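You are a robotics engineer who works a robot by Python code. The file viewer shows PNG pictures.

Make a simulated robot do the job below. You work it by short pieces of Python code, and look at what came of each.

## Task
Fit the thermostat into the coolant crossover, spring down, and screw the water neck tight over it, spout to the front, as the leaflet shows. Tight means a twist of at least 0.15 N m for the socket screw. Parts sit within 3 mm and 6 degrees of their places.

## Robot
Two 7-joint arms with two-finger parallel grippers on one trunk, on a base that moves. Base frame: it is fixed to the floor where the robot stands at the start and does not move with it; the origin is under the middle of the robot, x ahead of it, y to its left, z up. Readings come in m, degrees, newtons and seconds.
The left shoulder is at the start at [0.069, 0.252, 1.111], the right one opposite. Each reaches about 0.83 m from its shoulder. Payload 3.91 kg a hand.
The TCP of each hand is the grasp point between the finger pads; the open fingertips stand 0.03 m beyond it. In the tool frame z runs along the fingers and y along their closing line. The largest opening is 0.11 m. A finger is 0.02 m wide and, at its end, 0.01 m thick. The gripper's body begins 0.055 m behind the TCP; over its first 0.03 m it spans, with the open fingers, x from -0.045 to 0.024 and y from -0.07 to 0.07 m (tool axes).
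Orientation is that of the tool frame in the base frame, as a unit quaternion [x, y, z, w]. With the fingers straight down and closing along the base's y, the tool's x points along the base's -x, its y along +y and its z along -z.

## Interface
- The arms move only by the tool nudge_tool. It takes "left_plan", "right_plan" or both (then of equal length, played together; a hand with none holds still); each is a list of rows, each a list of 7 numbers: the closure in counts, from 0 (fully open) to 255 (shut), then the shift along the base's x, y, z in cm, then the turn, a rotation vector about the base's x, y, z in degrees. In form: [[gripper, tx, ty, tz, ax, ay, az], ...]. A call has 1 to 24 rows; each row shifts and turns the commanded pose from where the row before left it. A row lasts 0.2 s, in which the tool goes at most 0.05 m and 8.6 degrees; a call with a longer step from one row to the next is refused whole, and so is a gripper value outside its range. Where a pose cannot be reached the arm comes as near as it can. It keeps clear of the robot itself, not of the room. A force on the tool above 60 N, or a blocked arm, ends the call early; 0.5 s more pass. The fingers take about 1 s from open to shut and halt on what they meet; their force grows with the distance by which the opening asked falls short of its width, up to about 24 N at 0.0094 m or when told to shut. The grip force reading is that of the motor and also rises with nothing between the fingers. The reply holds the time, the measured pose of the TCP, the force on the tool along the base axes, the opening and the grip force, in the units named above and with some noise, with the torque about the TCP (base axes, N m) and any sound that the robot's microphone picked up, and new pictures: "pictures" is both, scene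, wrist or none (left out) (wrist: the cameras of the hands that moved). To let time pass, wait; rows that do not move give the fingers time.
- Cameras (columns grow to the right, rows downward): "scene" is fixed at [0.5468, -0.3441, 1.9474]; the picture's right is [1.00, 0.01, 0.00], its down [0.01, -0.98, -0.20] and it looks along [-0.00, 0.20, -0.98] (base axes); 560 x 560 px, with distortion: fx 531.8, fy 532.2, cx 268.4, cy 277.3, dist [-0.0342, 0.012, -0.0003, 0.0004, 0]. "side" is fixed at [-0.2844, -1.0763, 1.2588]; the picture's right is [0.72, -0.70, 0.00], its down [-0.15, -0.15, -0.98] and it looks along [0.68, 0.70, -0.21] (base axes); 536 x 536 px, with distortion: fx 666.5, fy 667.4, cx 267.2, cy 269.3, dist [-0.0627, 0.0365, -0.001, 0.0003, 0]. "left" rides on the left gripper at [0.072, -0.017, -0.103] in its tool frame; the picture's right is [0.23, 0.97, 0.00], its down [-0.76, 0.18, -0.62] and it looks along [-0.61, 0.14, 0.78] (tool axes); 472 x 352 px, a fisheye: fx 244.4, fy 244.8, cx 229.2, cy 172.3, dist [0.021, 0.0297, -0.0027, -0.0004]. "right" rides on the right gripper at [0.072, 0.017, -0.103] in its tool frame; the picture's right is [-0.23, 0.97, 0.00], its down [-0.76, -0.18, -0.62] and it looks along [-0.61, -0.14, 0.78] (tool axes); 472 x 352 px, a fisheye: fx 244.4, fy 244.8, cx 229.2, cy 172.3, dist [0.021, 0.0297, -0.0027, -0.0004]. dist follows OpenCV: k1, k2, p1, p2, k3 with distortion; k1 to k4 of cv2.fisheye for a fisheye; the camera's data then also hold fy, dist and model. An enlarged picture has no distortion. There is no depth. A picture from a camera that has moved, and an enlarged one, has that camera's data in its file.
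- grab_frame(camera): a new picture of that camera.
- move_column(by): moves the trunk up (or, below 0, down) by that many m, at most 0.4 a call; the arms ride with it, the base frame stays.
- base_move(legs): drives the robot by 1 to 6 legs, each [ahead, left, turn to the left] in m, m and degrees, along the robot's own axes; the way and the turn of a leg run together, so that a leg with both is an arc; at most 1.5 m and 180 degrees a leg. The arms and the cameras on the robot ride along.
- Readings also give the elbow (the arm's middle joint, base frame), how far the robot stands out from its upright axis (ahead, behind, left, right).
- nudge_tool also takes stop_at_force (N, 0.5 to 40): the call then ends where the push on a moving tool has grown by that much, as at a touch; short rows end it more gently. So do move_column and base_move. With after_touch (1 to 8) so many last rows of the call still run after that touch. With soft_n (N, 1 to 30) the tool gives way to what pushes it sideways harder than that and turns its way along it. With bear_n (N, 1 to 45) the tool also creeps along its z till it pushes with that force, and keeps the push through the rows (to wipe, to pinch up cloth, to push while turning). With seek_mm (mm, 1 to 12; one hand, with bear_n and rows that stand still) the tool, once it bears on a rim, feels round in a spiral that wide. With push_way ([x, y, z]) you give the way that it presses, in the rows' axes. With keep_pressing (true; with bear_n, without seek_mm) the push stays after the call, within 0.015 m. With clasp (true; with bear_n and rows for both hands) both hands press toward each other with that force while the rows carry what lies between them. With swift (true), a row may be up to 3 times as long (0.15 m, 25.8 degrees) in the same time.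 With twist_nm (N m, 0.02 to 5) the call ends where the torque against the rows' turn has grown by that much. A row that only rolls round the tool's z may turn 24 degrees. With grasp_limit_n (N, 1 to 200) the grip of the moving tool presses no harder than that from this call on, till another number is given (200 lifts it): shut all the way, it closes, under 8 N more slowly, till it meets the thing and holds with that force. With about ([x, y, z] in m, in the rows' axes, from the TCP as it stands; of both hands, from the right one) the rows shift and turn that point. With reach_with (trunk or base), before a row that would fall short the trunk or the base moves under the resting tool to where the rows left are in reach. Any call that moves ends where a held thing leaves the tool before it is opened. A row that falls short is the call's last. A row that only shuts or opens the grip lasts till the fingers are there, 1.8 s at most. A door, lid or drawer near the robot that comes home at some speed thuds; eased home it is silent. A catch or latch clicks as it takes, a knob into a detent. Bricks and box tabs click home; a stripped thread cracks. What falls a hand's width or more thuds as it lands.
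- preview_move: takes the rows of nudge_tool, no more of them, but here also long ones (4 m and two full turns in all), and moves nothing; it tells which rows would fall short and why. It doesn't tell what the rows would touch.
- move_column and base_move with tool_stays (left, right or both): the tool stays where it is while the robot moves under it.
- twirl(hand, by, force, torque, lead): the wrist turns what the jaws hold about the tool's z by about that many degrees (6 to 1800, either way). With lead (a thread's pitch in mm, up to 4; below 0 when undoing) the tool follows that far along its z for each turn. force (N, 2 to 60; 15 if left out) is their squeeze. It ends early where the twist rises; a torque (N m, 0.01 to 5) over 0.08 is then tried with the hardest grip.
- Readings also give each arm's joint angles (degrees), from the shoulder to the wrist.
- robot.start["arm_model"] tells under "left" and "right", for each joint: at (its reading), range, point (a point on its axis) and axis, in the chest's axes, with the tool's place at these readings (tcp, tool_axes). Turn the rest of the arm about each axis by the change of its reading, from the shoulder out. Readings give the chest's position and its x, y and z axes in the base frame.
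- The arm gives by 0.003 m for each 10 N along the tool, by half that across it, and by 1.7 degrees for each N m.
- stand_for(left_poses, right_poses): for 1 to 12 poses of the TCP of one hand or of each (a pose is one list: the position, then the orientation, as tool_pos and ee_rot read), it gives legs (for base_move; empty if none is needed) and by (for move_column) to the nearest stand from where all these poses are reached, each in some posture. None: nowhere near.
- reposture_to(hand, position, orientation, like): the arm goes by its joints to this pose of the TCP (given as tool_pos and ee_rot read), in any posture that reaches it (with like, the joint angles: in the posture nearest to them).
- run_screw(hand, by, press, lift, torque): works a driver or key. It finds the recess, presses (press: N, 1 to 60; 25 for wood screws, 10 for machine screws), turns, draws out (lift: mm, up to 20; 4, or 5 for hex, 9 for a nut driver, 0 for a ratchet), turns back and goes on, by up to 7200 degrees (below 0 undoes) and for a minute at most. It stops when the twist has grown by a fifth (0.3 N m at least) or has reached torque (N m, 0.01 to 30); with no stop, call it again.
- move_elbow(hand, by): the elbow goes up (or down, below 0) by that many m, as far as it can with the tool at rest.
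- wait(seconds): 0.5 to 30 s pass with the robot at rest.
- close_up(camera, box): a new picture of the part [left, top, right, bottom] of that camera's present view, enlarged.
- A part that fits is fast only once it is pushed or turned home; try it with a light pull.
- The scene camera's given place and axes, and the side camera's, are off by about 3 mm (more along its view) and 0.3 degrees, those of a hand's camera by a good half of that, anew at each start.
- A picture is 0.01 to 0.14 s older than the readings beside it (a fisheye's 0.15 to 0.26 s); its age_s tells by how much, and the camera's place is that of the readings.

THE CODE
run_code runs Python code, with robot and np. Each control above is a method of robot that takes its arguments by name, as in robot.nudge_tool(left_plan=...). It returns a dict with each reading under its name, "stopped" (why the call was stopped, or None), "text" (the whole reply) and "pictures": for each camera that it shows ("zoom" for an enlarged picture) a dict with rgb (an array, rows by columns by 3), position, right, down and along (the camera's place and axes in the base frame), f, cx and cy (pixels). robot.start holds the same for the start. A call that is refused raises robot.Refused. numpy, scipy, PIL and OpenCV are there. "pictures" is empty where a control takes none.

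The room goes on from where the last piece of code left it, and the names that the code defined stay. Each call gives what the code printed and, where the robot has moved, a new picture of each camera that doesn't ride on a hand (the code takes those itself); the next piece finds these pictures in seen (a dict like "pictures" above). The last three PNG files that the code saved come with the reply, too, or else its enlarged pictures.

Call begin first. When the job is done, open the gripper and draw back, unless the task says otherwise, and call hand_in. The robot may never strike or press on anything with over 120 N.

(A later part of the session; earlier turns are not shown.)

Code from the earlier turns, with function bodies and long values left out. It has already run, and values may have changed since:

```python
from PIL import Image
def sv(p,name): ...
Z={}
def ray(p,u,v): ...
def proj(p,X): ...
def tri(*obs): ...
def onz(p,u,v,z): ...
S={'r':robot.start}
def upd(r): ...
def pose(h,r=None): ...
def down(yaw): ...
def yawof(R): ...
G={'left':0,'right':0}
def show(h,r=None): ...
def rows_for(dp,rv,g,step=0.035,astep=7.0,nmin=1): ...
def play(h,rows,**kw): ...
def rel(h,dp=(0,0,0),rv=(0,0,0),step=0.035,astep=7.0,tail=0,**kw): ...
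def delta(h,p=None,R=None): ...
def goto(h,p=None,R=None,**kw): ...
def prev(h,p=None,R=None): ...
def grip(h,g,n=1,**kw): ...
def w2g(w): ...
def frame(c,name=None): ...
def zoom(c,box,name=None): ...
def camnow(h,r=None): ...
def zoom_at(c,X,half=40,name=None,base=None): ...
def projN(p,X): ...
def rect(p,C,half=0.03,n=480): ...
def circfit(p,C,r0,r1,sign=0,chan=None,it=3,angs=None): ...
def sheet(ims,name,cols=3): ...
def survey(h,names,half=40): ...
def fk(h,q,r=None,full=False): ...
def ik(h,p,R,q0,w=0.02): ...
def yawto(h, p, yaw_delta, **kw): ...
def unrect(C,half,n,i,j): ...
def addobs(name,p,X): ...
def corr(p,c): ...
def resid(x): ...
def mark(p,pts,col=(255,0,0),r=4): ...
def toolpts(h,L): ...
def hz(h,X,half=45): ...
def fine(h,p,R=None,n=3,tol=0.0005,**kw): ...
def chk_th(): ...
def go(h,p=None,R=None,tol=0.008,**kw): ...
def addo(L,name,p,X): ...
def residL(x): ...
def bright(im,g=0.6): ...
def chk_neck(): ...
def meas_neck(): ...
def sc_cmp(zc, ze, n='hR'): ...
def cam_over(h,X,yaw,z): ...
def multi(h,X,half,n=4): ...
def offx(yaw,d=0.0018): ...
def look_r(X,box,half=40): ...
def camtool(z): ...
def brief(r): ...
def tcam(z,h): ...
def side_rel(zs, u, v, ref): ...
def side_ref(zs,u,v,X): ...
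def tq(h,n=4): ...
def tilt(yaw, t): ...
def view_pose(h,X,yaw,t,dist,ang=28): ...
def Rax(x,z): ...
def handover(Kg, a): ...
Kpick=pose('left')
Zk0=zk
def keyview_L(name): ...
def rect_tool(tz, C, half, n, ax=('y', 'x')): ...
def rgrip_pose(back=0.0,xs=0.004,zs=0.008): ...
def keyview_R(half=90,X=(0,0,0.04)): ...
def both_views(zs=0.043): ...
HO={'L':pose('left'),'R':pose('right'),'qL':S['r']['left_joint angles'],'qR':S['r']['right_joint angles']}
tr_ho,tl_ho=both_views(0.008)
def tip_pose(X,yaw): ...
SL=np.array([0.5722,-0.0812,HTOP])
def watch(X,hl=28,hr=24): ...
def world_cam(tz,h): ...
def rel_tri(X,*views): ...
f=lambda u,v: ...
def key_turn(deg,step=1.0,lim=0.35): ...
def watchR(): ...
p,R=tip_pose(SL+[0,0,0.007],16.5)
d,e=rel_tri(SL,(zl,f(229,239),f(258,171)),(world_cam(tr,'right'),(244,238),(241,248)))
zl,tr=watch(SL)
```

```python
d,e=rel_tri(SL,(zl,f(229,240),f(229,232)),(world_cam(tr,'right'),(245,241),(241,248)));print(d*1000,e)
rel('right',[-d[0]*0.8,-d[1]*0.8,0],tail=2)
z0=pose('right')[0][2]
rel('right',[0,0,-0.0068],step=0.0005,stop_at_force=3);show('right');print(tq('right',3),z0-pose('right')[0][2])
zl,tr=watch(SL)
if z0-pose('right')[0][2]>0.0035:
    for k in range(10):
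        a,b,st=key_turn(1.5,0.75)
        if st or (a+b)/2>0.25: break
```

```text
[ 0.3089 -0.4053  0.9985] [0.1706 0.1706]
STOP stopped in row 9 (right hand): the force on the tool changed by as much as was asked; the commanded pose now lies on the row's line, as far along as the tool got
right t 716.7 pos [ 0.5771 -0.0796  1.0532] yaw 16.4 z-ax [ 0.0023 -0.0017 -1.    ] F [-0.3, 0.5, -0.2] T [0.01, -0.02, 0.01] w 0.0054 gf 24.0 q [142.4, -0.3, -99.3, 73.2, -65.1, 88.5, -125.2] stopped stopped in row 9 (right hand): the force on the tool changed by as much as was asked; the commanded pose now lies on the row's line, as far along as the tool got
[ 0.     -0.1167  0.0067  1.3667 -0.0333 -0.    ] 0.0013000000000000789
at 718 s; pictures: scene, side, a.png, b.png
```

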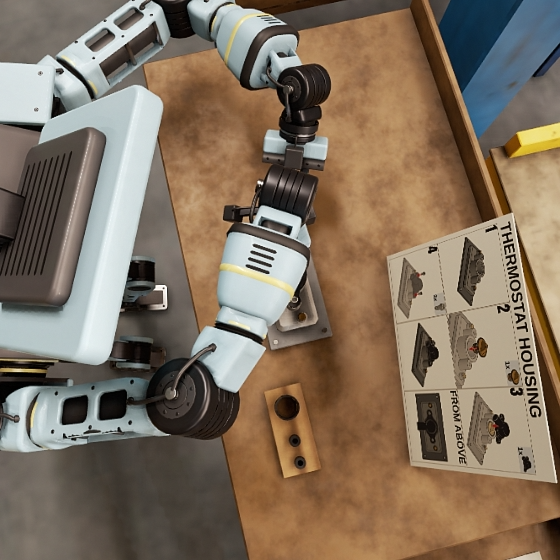

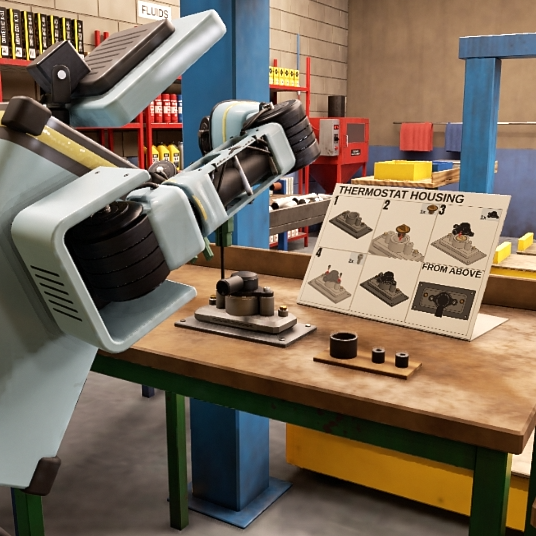

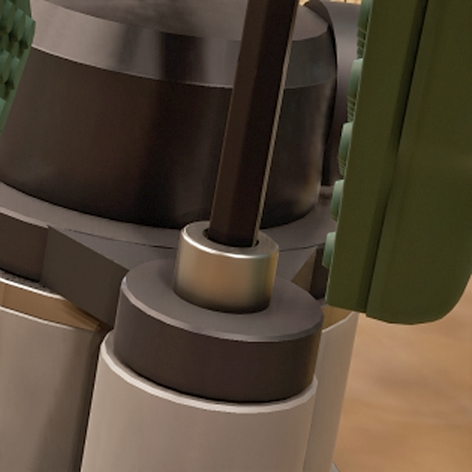

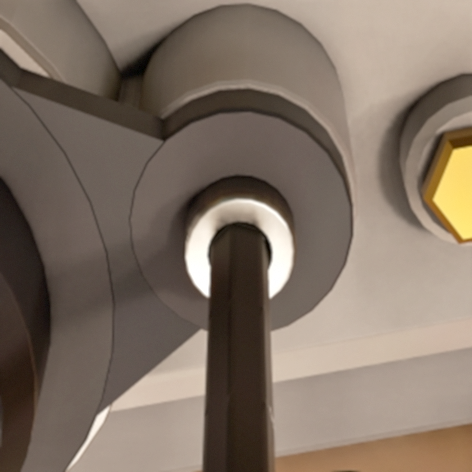

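```python
R=pose('right')[1]
rel('right',[0.0003,0,0.0005],[0,0,4],astep=2,about=R.apply([0.0053,0,0.1]).tolist(),tail=1);print(tq('right',2))
rel('right',[0,0,-0.006],step=0.0005,stop_at_force=4);show('right');print(tq('right',3),z0-pose('right')[0][2])
zl,tr=watch(SL)
```

```text
[-0.01   0.03   0.005  0.35   0.    -0.35 ]
right t 722.5 pos [ 0.5775 -0.079   1.0472] yaw 20.0 z-ax [-0.002  -0.0003 -1.    ] F [-0.6, 0.8, -0.2] T [0.01, -0.03, 0.0] w 0.0054 gf 23.7 q [141.6, -0.2, -98.9, 73.2, -65.8, 88.6, -128.7] stopped None
[ 0.0267  0.01    0.     -0.2     0.0333  0.7333] 0.006400000000000183
at 724 s; pictures: scene, side, a.png, b.png
```

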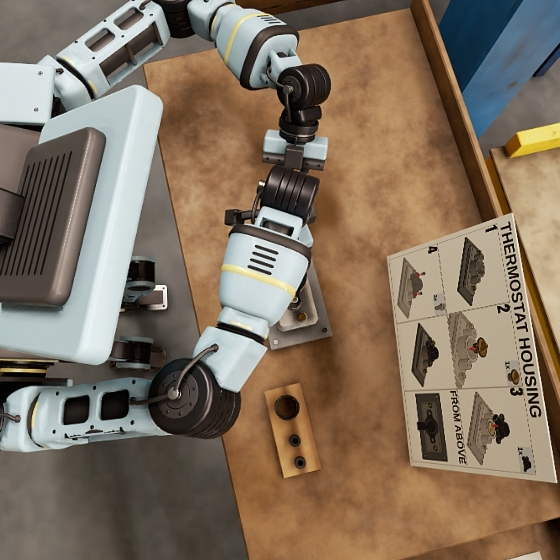

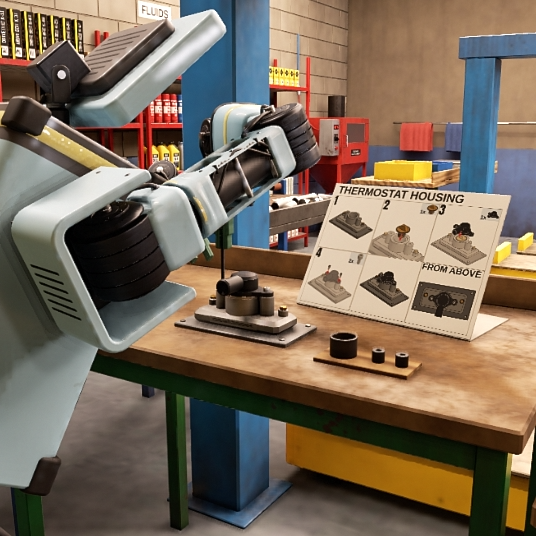

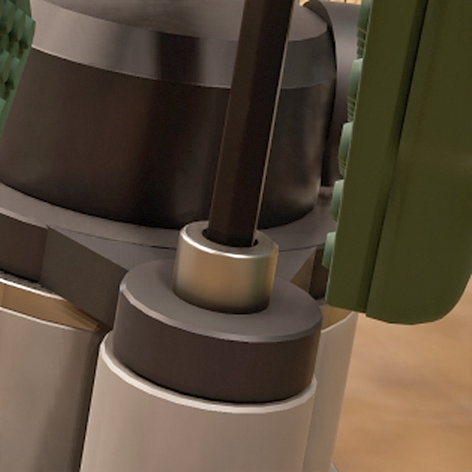

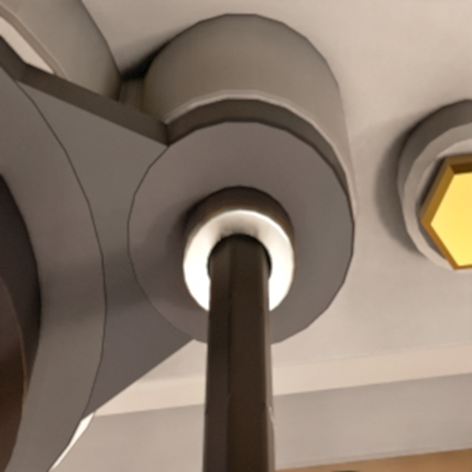

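```python
for k in range(12):
    a,b,st=key_turn(1.5,0.75)
    if st or (a+b)/2>0.27: break
for k in range(5):
    a,b,st=key_turn(-1.5,0.75,0.5)
    if b<0.05: break
rel('right',[0,0,0.012],step=0.001,stop_at_force=10);show('right')
zl,tr=watch(SL)
```

```text
yaw 18.9 T end [-0.01, -0.01, -0.01] w 0.0054 after [-0.02 -0.02 -0.01  0.2   0.    1.75] 0.0054 None
yaw 17.5 T end [0.01, -0.07, 0.05] w 0.0054 after [-0.005 -0.12   0.01   1.25  -0.55   3.05 ] 0.0054 None
yaw 15.9 T end [0.01, -0.04, 0.04] w 0.0054 after [ 0.005 -0.03   0.045  0.2   -0.35   2.9  ] 0.0054 None
yaw 14.7 T end [-0.04, -0.03, 0.16] w 0.0054 after [-0.045 -0.01   0.16   0.8    0.     2.6  ] 0.0054 None
yaw 13.6 T end [-0.12, -0.1, 0.25] w 0.0054 after [-0.1   -0.06   0.185 -0.45  -0.05   3.   ] 0.0055 None
yaw 11.8 T end [-0.08, -0.04, 0.33] w 0.0054 after [-0.12  -0.04   0.295  0.6    1.     2.75 ] 0.0054 None
yaw 12.7 T end [0.0, -0.04, 0.1] w 0.0056 after [-0.065 -0.025  0.15  -0.2    0.6    3.2  ] 0.0056 None
yaw 14.4 T end [-0.02, 0.01, -0.01] w 0.0055 after [-0.06  -0.005  0.045  0.65  -0.35   2.95 ] 0.0055 None
STOP stopped in row 7 (right hand): the force on the tool changed by as much as was asked; the commanded pose now lies on the row's line, as far along as the tool got
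right t 738.7 pos [ 0.5769 -0.0797  1.0478] yaw 14.5 z-ax [-0.0003  0.002  -1.    ] F [-0.8, 0.1, -0.9] T [-0.01, 0.04, 0.04] w 0.0055 gf 23.6 q [141.7, 0.1, -98.9, 73.8, -65.7, 88.2, -122.9] stopped stopped in row 7 (right hand): the force on the tool changed by as much as was asked; the commanded pose now lies on the row's line, as far along as the tool got
at 739 s; pictures: scene, side, a.png, b.png
```

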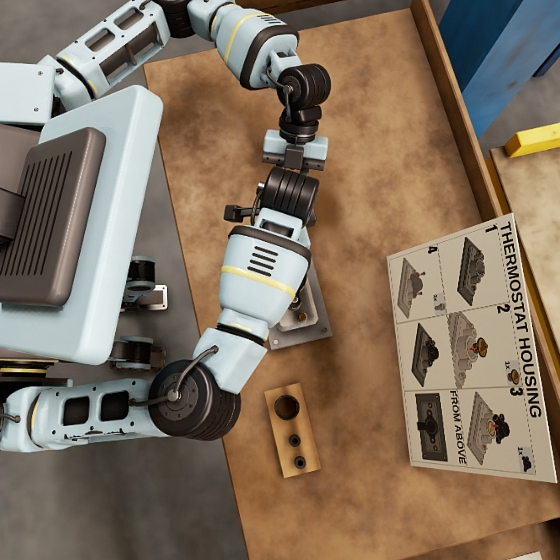

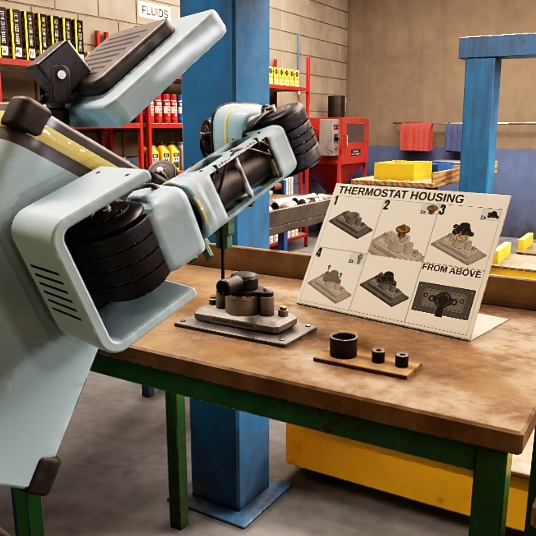

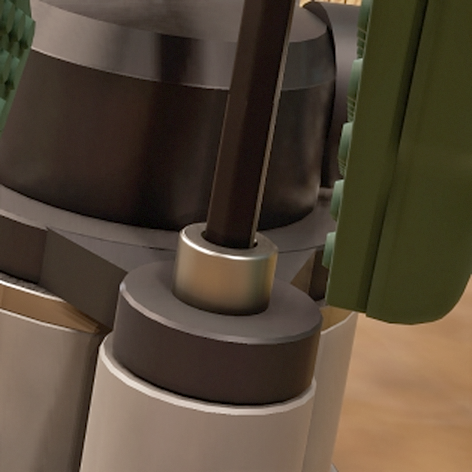

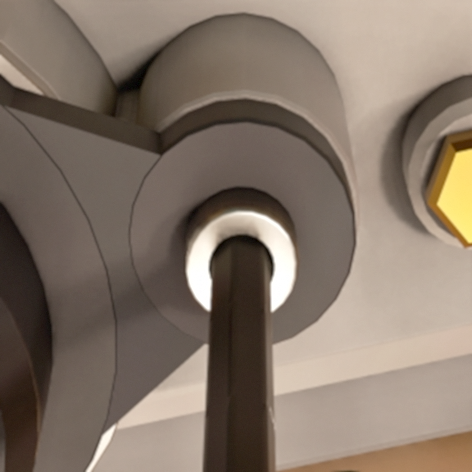

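```python
key_turn(-3,0.75,0.08)
rel('right',[0,0,0.012],step=0.001,stop_at_force=8);show('right')
zl,tr=watch(SL)
```

```text
yaw 17.0 T end [-0.08, 0.02, 0.04] w 0.0055 after [-0.065  0.015  0.025  0.15  -1.6   -0.15 ] 0.0055 None
right t 743.7 pos [ 0.577  -0.0809  1.0608] yaw 17.0 z-ax [ 0.0017  0.0023 -1.    ] F [-1.5, 0.2, -0.1] T [0.01, 0.0, -0.03] w 0.0055 gf 24.1 q [142.3, 0.0, -97.8, 72.7, -65.5, 89.9, -125.9] stopped None
at 744 s; pictures: scene, side, a.png, b.png
```

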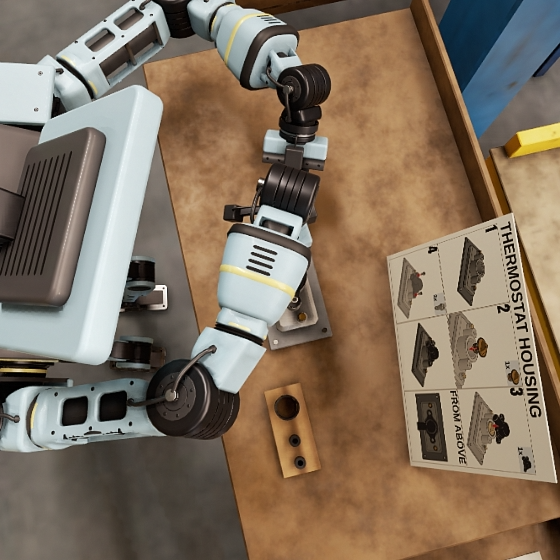

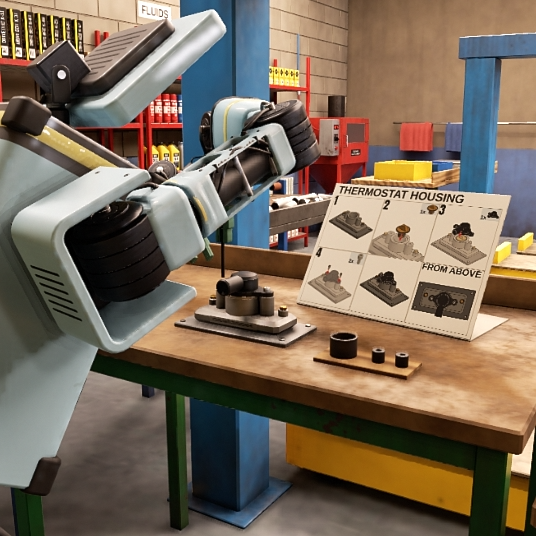

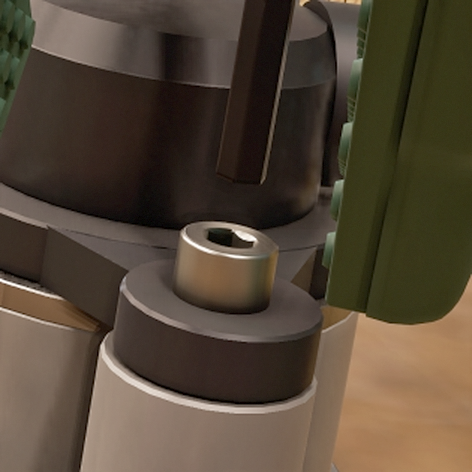

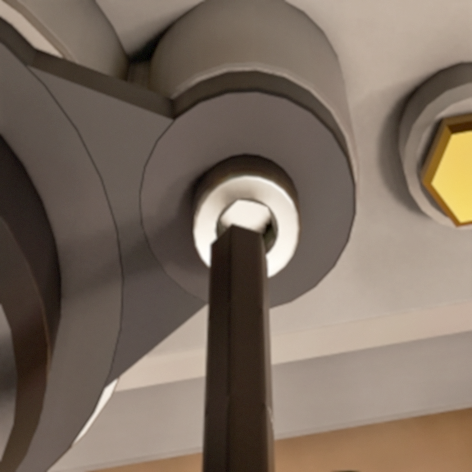

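```python
rel('right',[0,0,0.04],step=0.01)
go('left',[0.58,0.18,1.05],down(262),step=0.02)
yawto('left',None,-172);show('left')
pL,RL=HO['L'];pR,RR=HO['R']
go('left',pL+RL.apply([0,0,-0.08]),RL,step=0.02,astep=6)
go('right',pR+[0,0,0.06],RR,step=0.015,astep=5)
go('right',pR,RR,step=0.012,tail=2);show('right')
goto('left',pL+RL.apply([0,0,-0.02]),RL,step=0.008,stop_at_force=3,tail=3);show('left')
tr,tl=both_views(0.010)
Image.fromarray(bright(rect_tool(tl,[0.015,-0.005,0.047],0.06,600),0.7)).save('c.png')
```

```text
left t 753.3 pos [0.5815 0.1773 1.0496] yaw 90.3 z-ax [ 0.     -0.0028 -1.    ] F [0.3, 0.1, 0.0] T [-0.02, -0.04, -0.04] w 0.028 gf 0.0 q [125.6, 55.3, -79.5, 99.5, -82.7, 105.6, -44.3] stopped None
right t 759.1 pos [ 0.5636 -0.0112  1.0373] yaw 0.1 z-ax [-0.0006  0.5791 -0.8153] F [0.2, -0.2, 0.2] T [-0.04, 0.01, 0.03] w 0.0055 gf 23.9 q [131.8, 9.1, -92.2, 86.9, -68.9, 56.0, -104.8] stopped None
left t 762.3 pos [0.5609 0.0665 1.0075] yaw 90.2 z-ax [-0.0069 -0.8175 -0.5759] F [0.1, 0.5, 0.4] T [-0.01, -0.01, 0.01] w 0.028 gf 0.0 q [102.8, 63.9, -68.5, 106.5, -51.0, 64.1, -56.5] stopped None
at 762 s; pictures: scene, side, a.png, b.png, c.png
```

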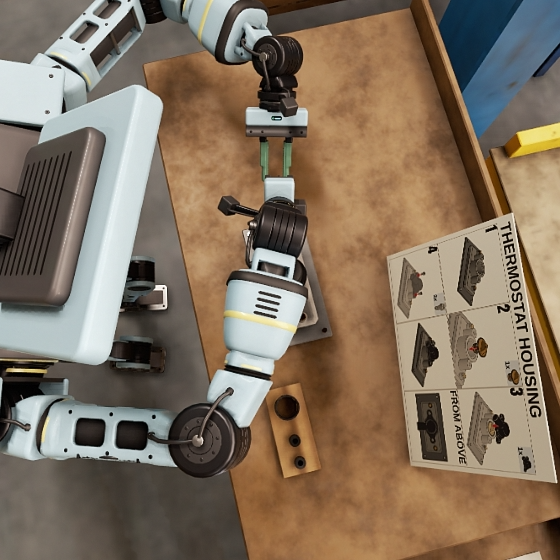

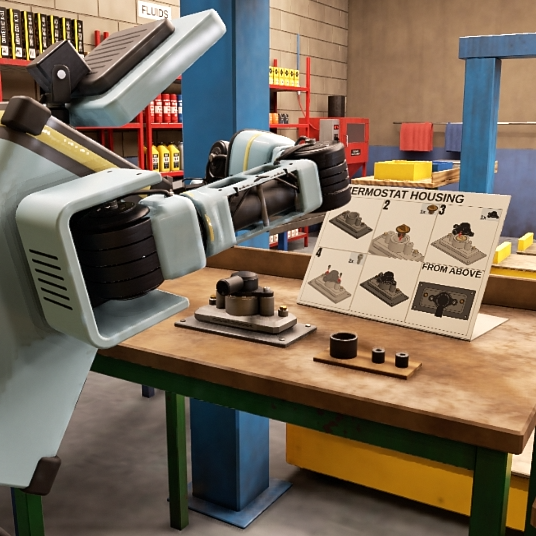

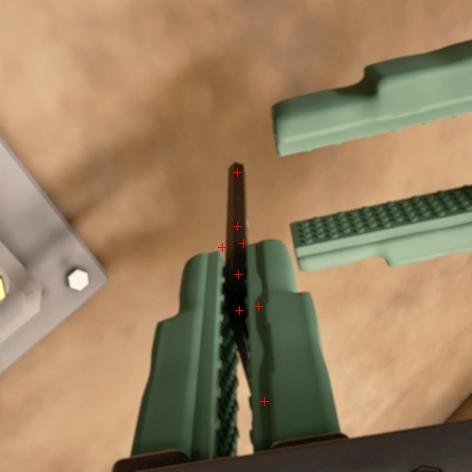

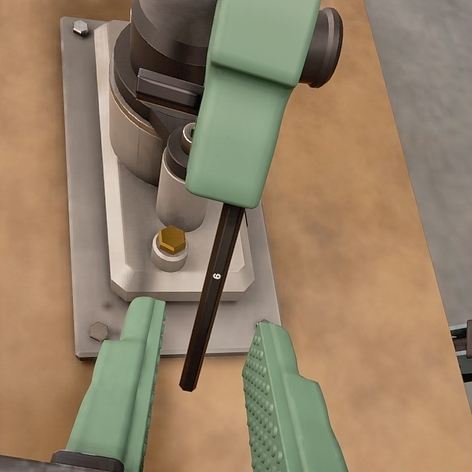

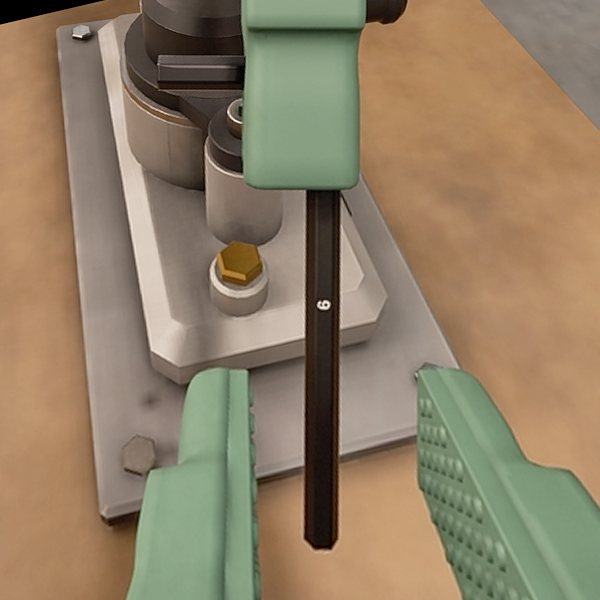

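```python
rel('left',RL.apply([0,0,0.0205]),step=0.004,stop_at_force=3,tail=2)
grip('left',w2g(0.012),2);show('left')
tr,tl=both_views(0.010)
sheet([bright(tr_ho['rgb'],0.7),bright(tr['rgb'],0.7)],'a.png')
```

```text
left t 765.1 pos [0.5609 0.049  0.9955] yaw 90.2 z-ax [-0.0069 -0.8175 -0.5759] F [-0.1, 0.9, 0.0] T [0.0, -0.01, -0.01] w 0.0131 gf 0.0 q [101.9, 62.1, -69.3, 107.3, -53.0, 61.7, -55.2] stopped None
at 765 s; pictures: scene, side, b.png, a.png
```

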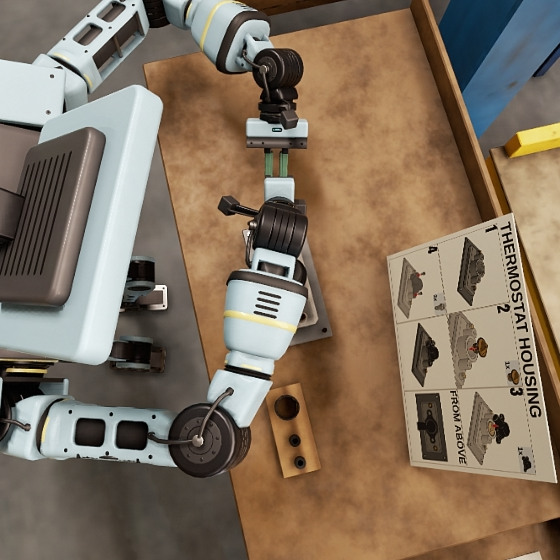

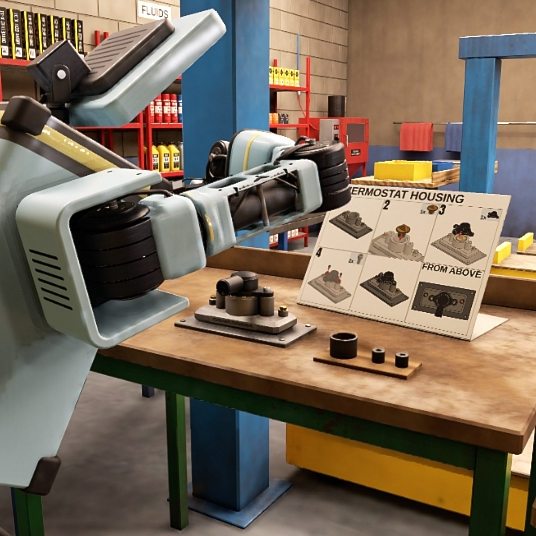

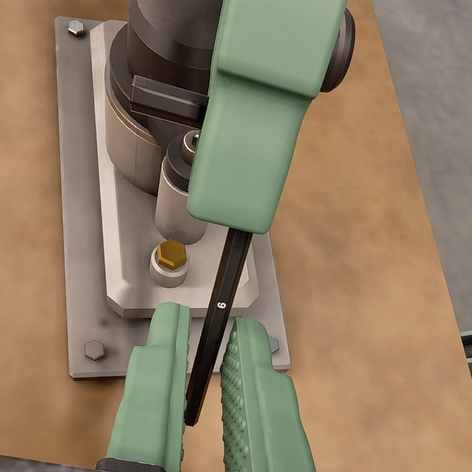

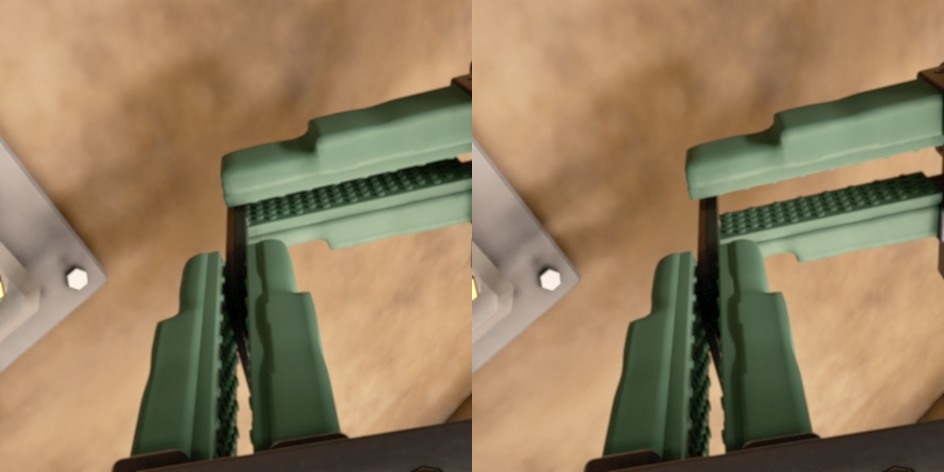

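```python
rel('left',RL.apply([0,0.0003,-0.0017]),tail=2)
grip('left',255,3,grasp_limit_n=12);show('left');show('right')
assert 0.004<S['r']['left_width']<0.008 and S['r']['left_grasp_force']>8
grip('right',w2g(0.028),2)
rel('right',RR.apply([0,0,-0.05]),step=0.008,tail=2);show('left');show('right')
t1=keyview_L('a.png')
sheet([bright(rect_tool(tcam(Zk0,'left'),[0.025,-0.005,0.024],0.05,500),0.7),bright(rect_tool(t1,[0.025,-0.005,0.024],0.05,500),0.7)],'a.png')
```

```text
left t 767.0 pos [0.5593 0.0506 0.9973] yaw 90.2 z-ax [-0.0101 -0.8171 -0.5764] F [-0.2, 0.7, 0.0] T [0.01, 0.02, -0.04] w 0.006 gf 14.9 q [101.9, 62.2, -69.1, 107.2, -52.8, 62.0, -55.4] stopped None
right t 767.0 pos [ 0.5639 -0.0112  1.0374] yaw -0.0 z-ax [ 0.0019  0.5791 -0.8153] F [0.6, 0.3, 0.3] T [0.02, -0.09, -0.06] w 0.0055 gf 24.0 q [131.8, 9.1, -92.3, 86.9, -68.9, 56.0, -104.8] stopped None
left t 769.7 pos [0.5596 0.0507 0.9972] yaw 90.3 z-ax [-0.0094 -0.8175 -0.5759] F [0.5, -1.4, 0.3] T [0.0, 0.01, -0.01] w 0.006 gf 14.9 q [101.9, 62.2, -69.1, 107.2, -52.8, 62.0, -55.3] stopped None
right t 769.7 pos [ 0.5657 -0.0385  1.0784] yaw -0.0 z-ax [ 0.0019  0.5791 -0.8153] F [0.5, 0.6, 0.6] T [0.02, 0.0, -0.01] w 0.0289 gf 0.0 q [134.4, 13.2, -89.0, 88.5, -66.0, 60.5, -105.8] stopped None
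at 770 s; pictures: scene, side, a.png
```

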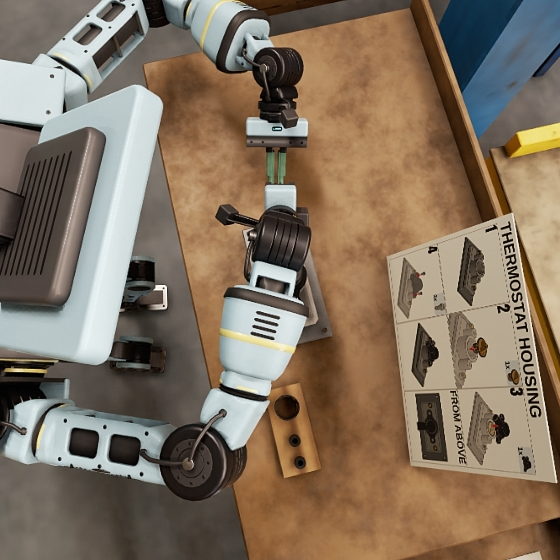

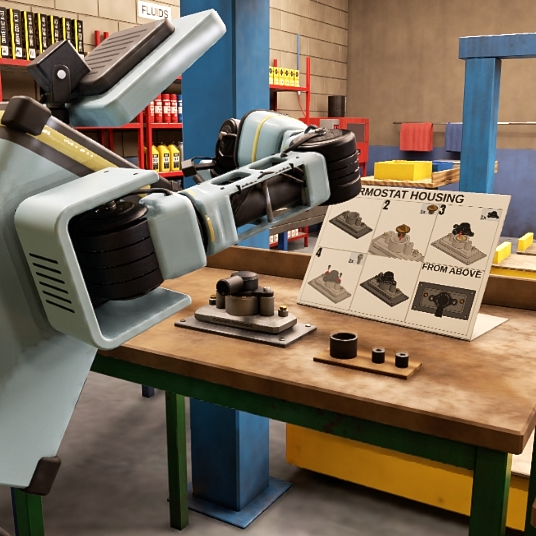

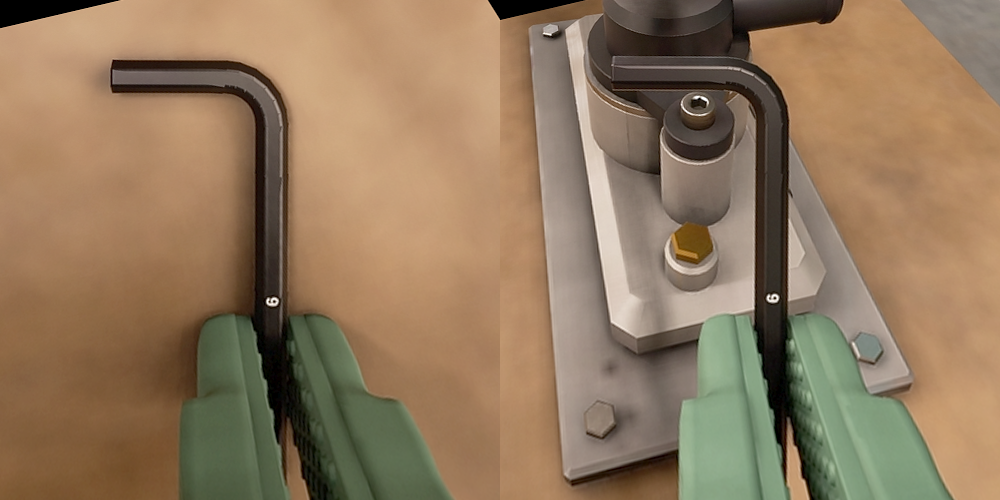

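```python
rel('right',RR.apply([0,0,-0.04]),step=0.015)
go('right',[0.54,-0.42,1.09],down(-40),step=0.025,astep=6)
go('left',[0.58,0.10,1.0],down(90),step=0.015,astep=5)
pk,Rk=Kpick
yawto('left',[pk[0],pk[1],0.97],154.2,step=0.02,astep=6)
go('left',[pk[0],pk[1],0.905],down(244.2),step=0.01,tail=2)
rel('left',[0,0,-0.018],step=0.001,stop_at_force=3);show('left')
t1=keyview_L('a.png');Image.fromarray(bright(t1['rgb'],0.8)).save('a.png')
```

```text
STOP stopped in row 18 (left hand): the force on the tool changed by as much as was asked; the commanded pose now lies on the row's line, as far along as the tool got
left t 789.0 pos [0.7313 0.1253 0.8911] yaw -115.8 z-ax [ 0.0006  0.0028 -1.    ] F [0.3, -0.5, 0.0] T [0.03, -0.02, -0.02] w 0.006 gf 14.7 q [116.4, 29.5, -91.3, 58.9, -90.7, 86.8, 93.6] stopped stopped in row 18 (left hand): the force on the tool changed by as much as was asked; the commanded pose now lies on the row's line, as far along as the tool got
at 789 s; pictures: scene, side, a.png
```

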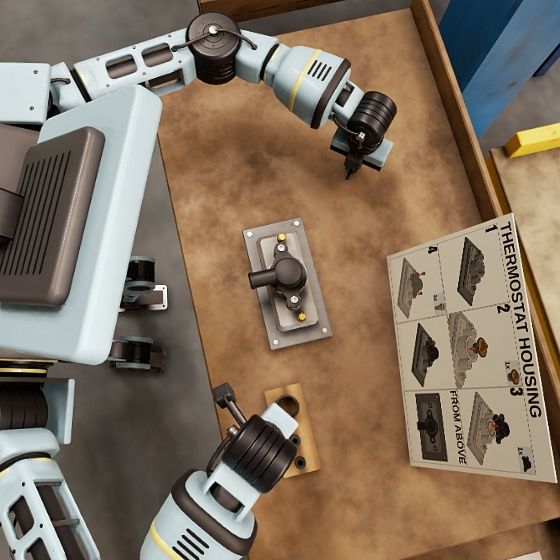

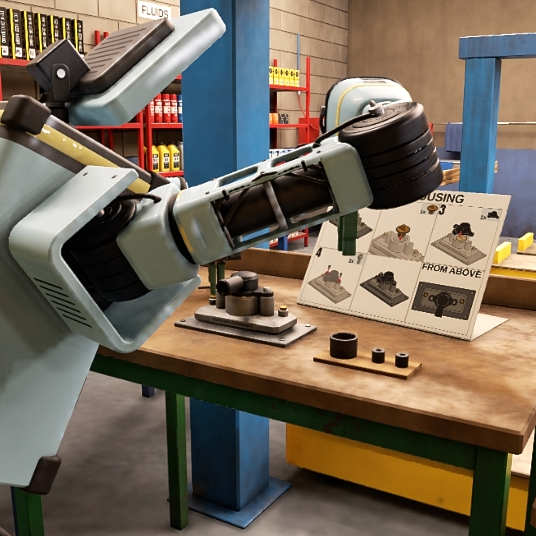

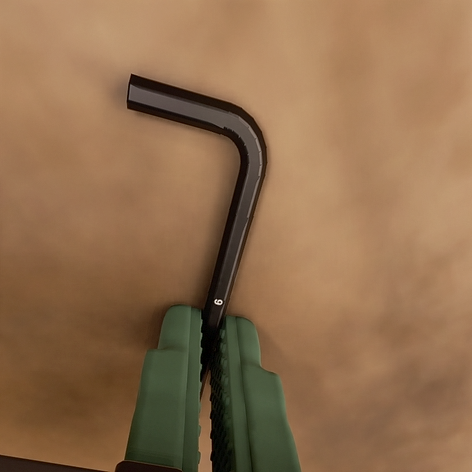

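```python
rel('left',[0,0,0.0003],tail=1)
grip('left',w2g(0.025),2)
rel('left',[0,0,0.08],step=0.012)
G['left']=0;G['right']=0
yawto('left',[0.52,0.24,1.10],-120,step=0.025)
go('right',[0.50,-0.48,1.10],down(-40),step=0.02,tail=4)
grip('left',0);grip('right',0)
upd(robot.wait(seconds=2));show('left');show('right')
zc=zoom('scene',[240,228,335,323],'a.png')
zoom('side',[195,245,290,340],'b.png')
zk=zoom('scene',[310,112,400,202]);sheet([Z['sc_key']['rgb'],zk['rgb']],'c.png')
for n,px in (('hL',(247,168)),('hR',(294,357))):
    c0=circfit(Z['sc_base'],onz(Z['sc_base2'],*px,0.9375),0.012,0.016)[0]
    c1=circfit(zc,[c0[0],c0[1],0.9375+0.009],0.0115,0.0145,angs=np.r_[np.arange(-10,60,3),np.arange(130,200,3)])
    print(n,(c1[0]-c0)*1000,c1[1:])
```

```text
left t 800.4 pos [0.5191 0.2418 1.098 ] yaw 124.2 z-ax [ 0.0008 -0.0027 -1.    ] F [0.1, 0.2, -0.5] T [-0.02, 0.02, -0.01] w 0.11 gf 0.1 q [131.5, 67.1, -75.3, 105.8, -77.1, 113.9, -13.8] stopped None
right t 800.4 pos [ 0.5006 -0.4795  1.0996] yaw -40.0 z-ax [ 0.0005 -0.0044 -1.    ] F [0.3, -0.2, 0.4] T [0.01, -0.03, 0.0] w 0.1096 gf 0.1 q [154.3, 65.2, -101.7, 112.7, -68.3, 103.5, -91.4] stopped None
hL [-0.4652 -0.4073  9.    ] (np.float64(0.013551131639492784), np.float64(0.07501021406948645))
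hR [-0.1787  0.2095  9.    ] (np.float64(0.013398971506361206), np.float64(0.17301400308770543))
at 800 s; pictures: scene, side, a.png, b.png, c.png
```

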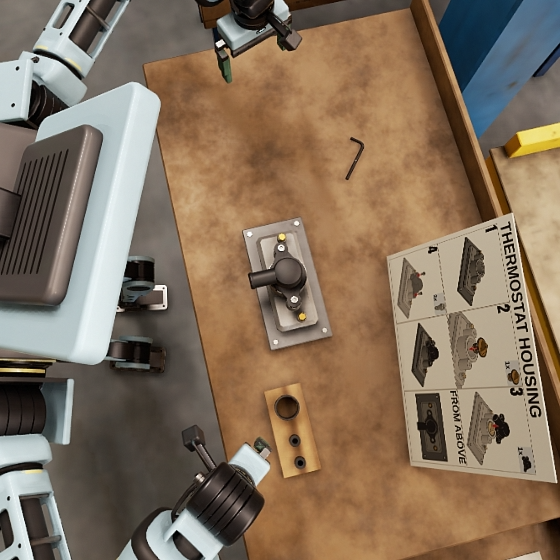

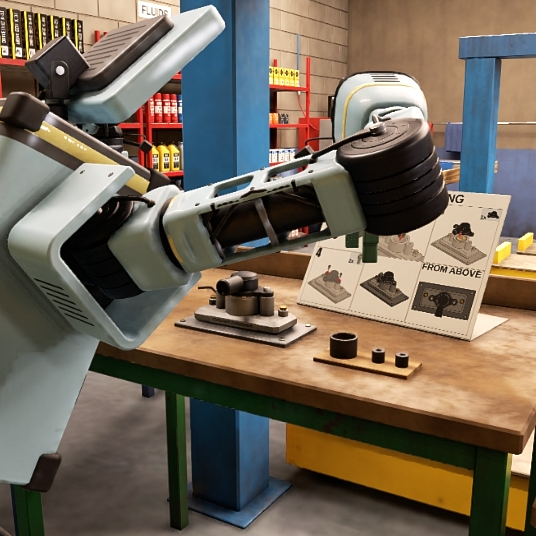

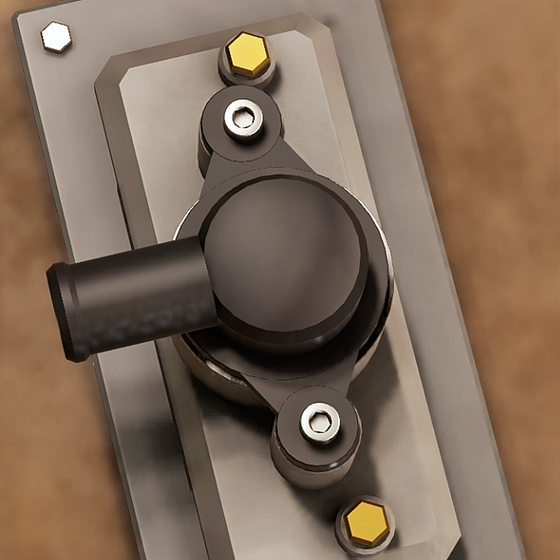

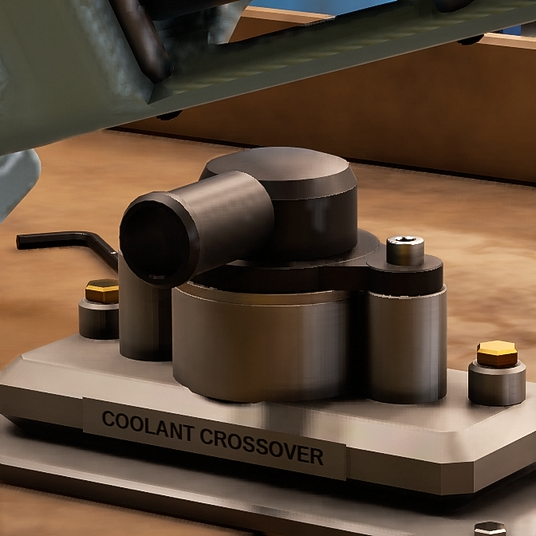

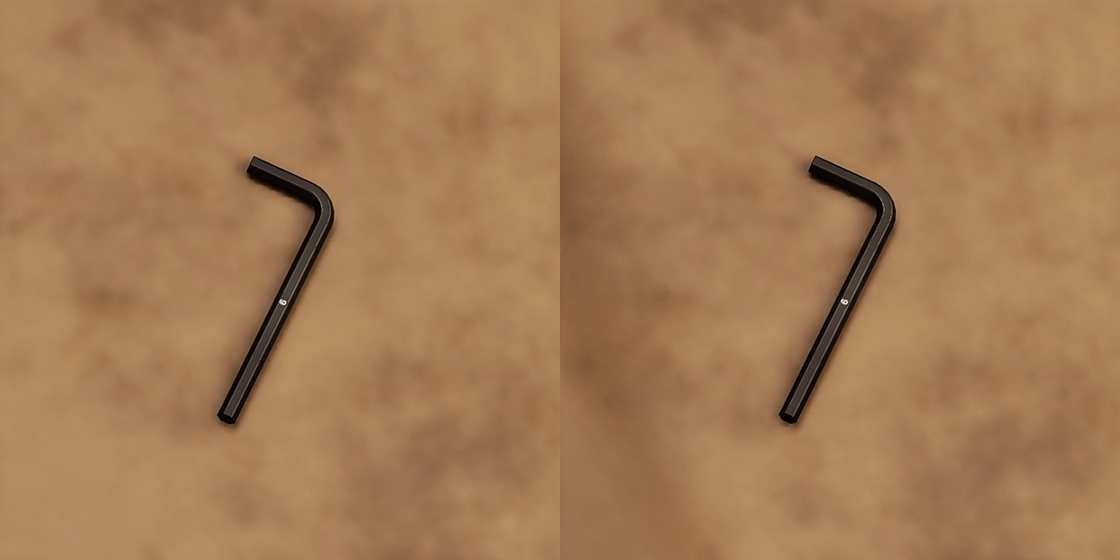

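Request:
hand_in()

```text
Handed in.
```

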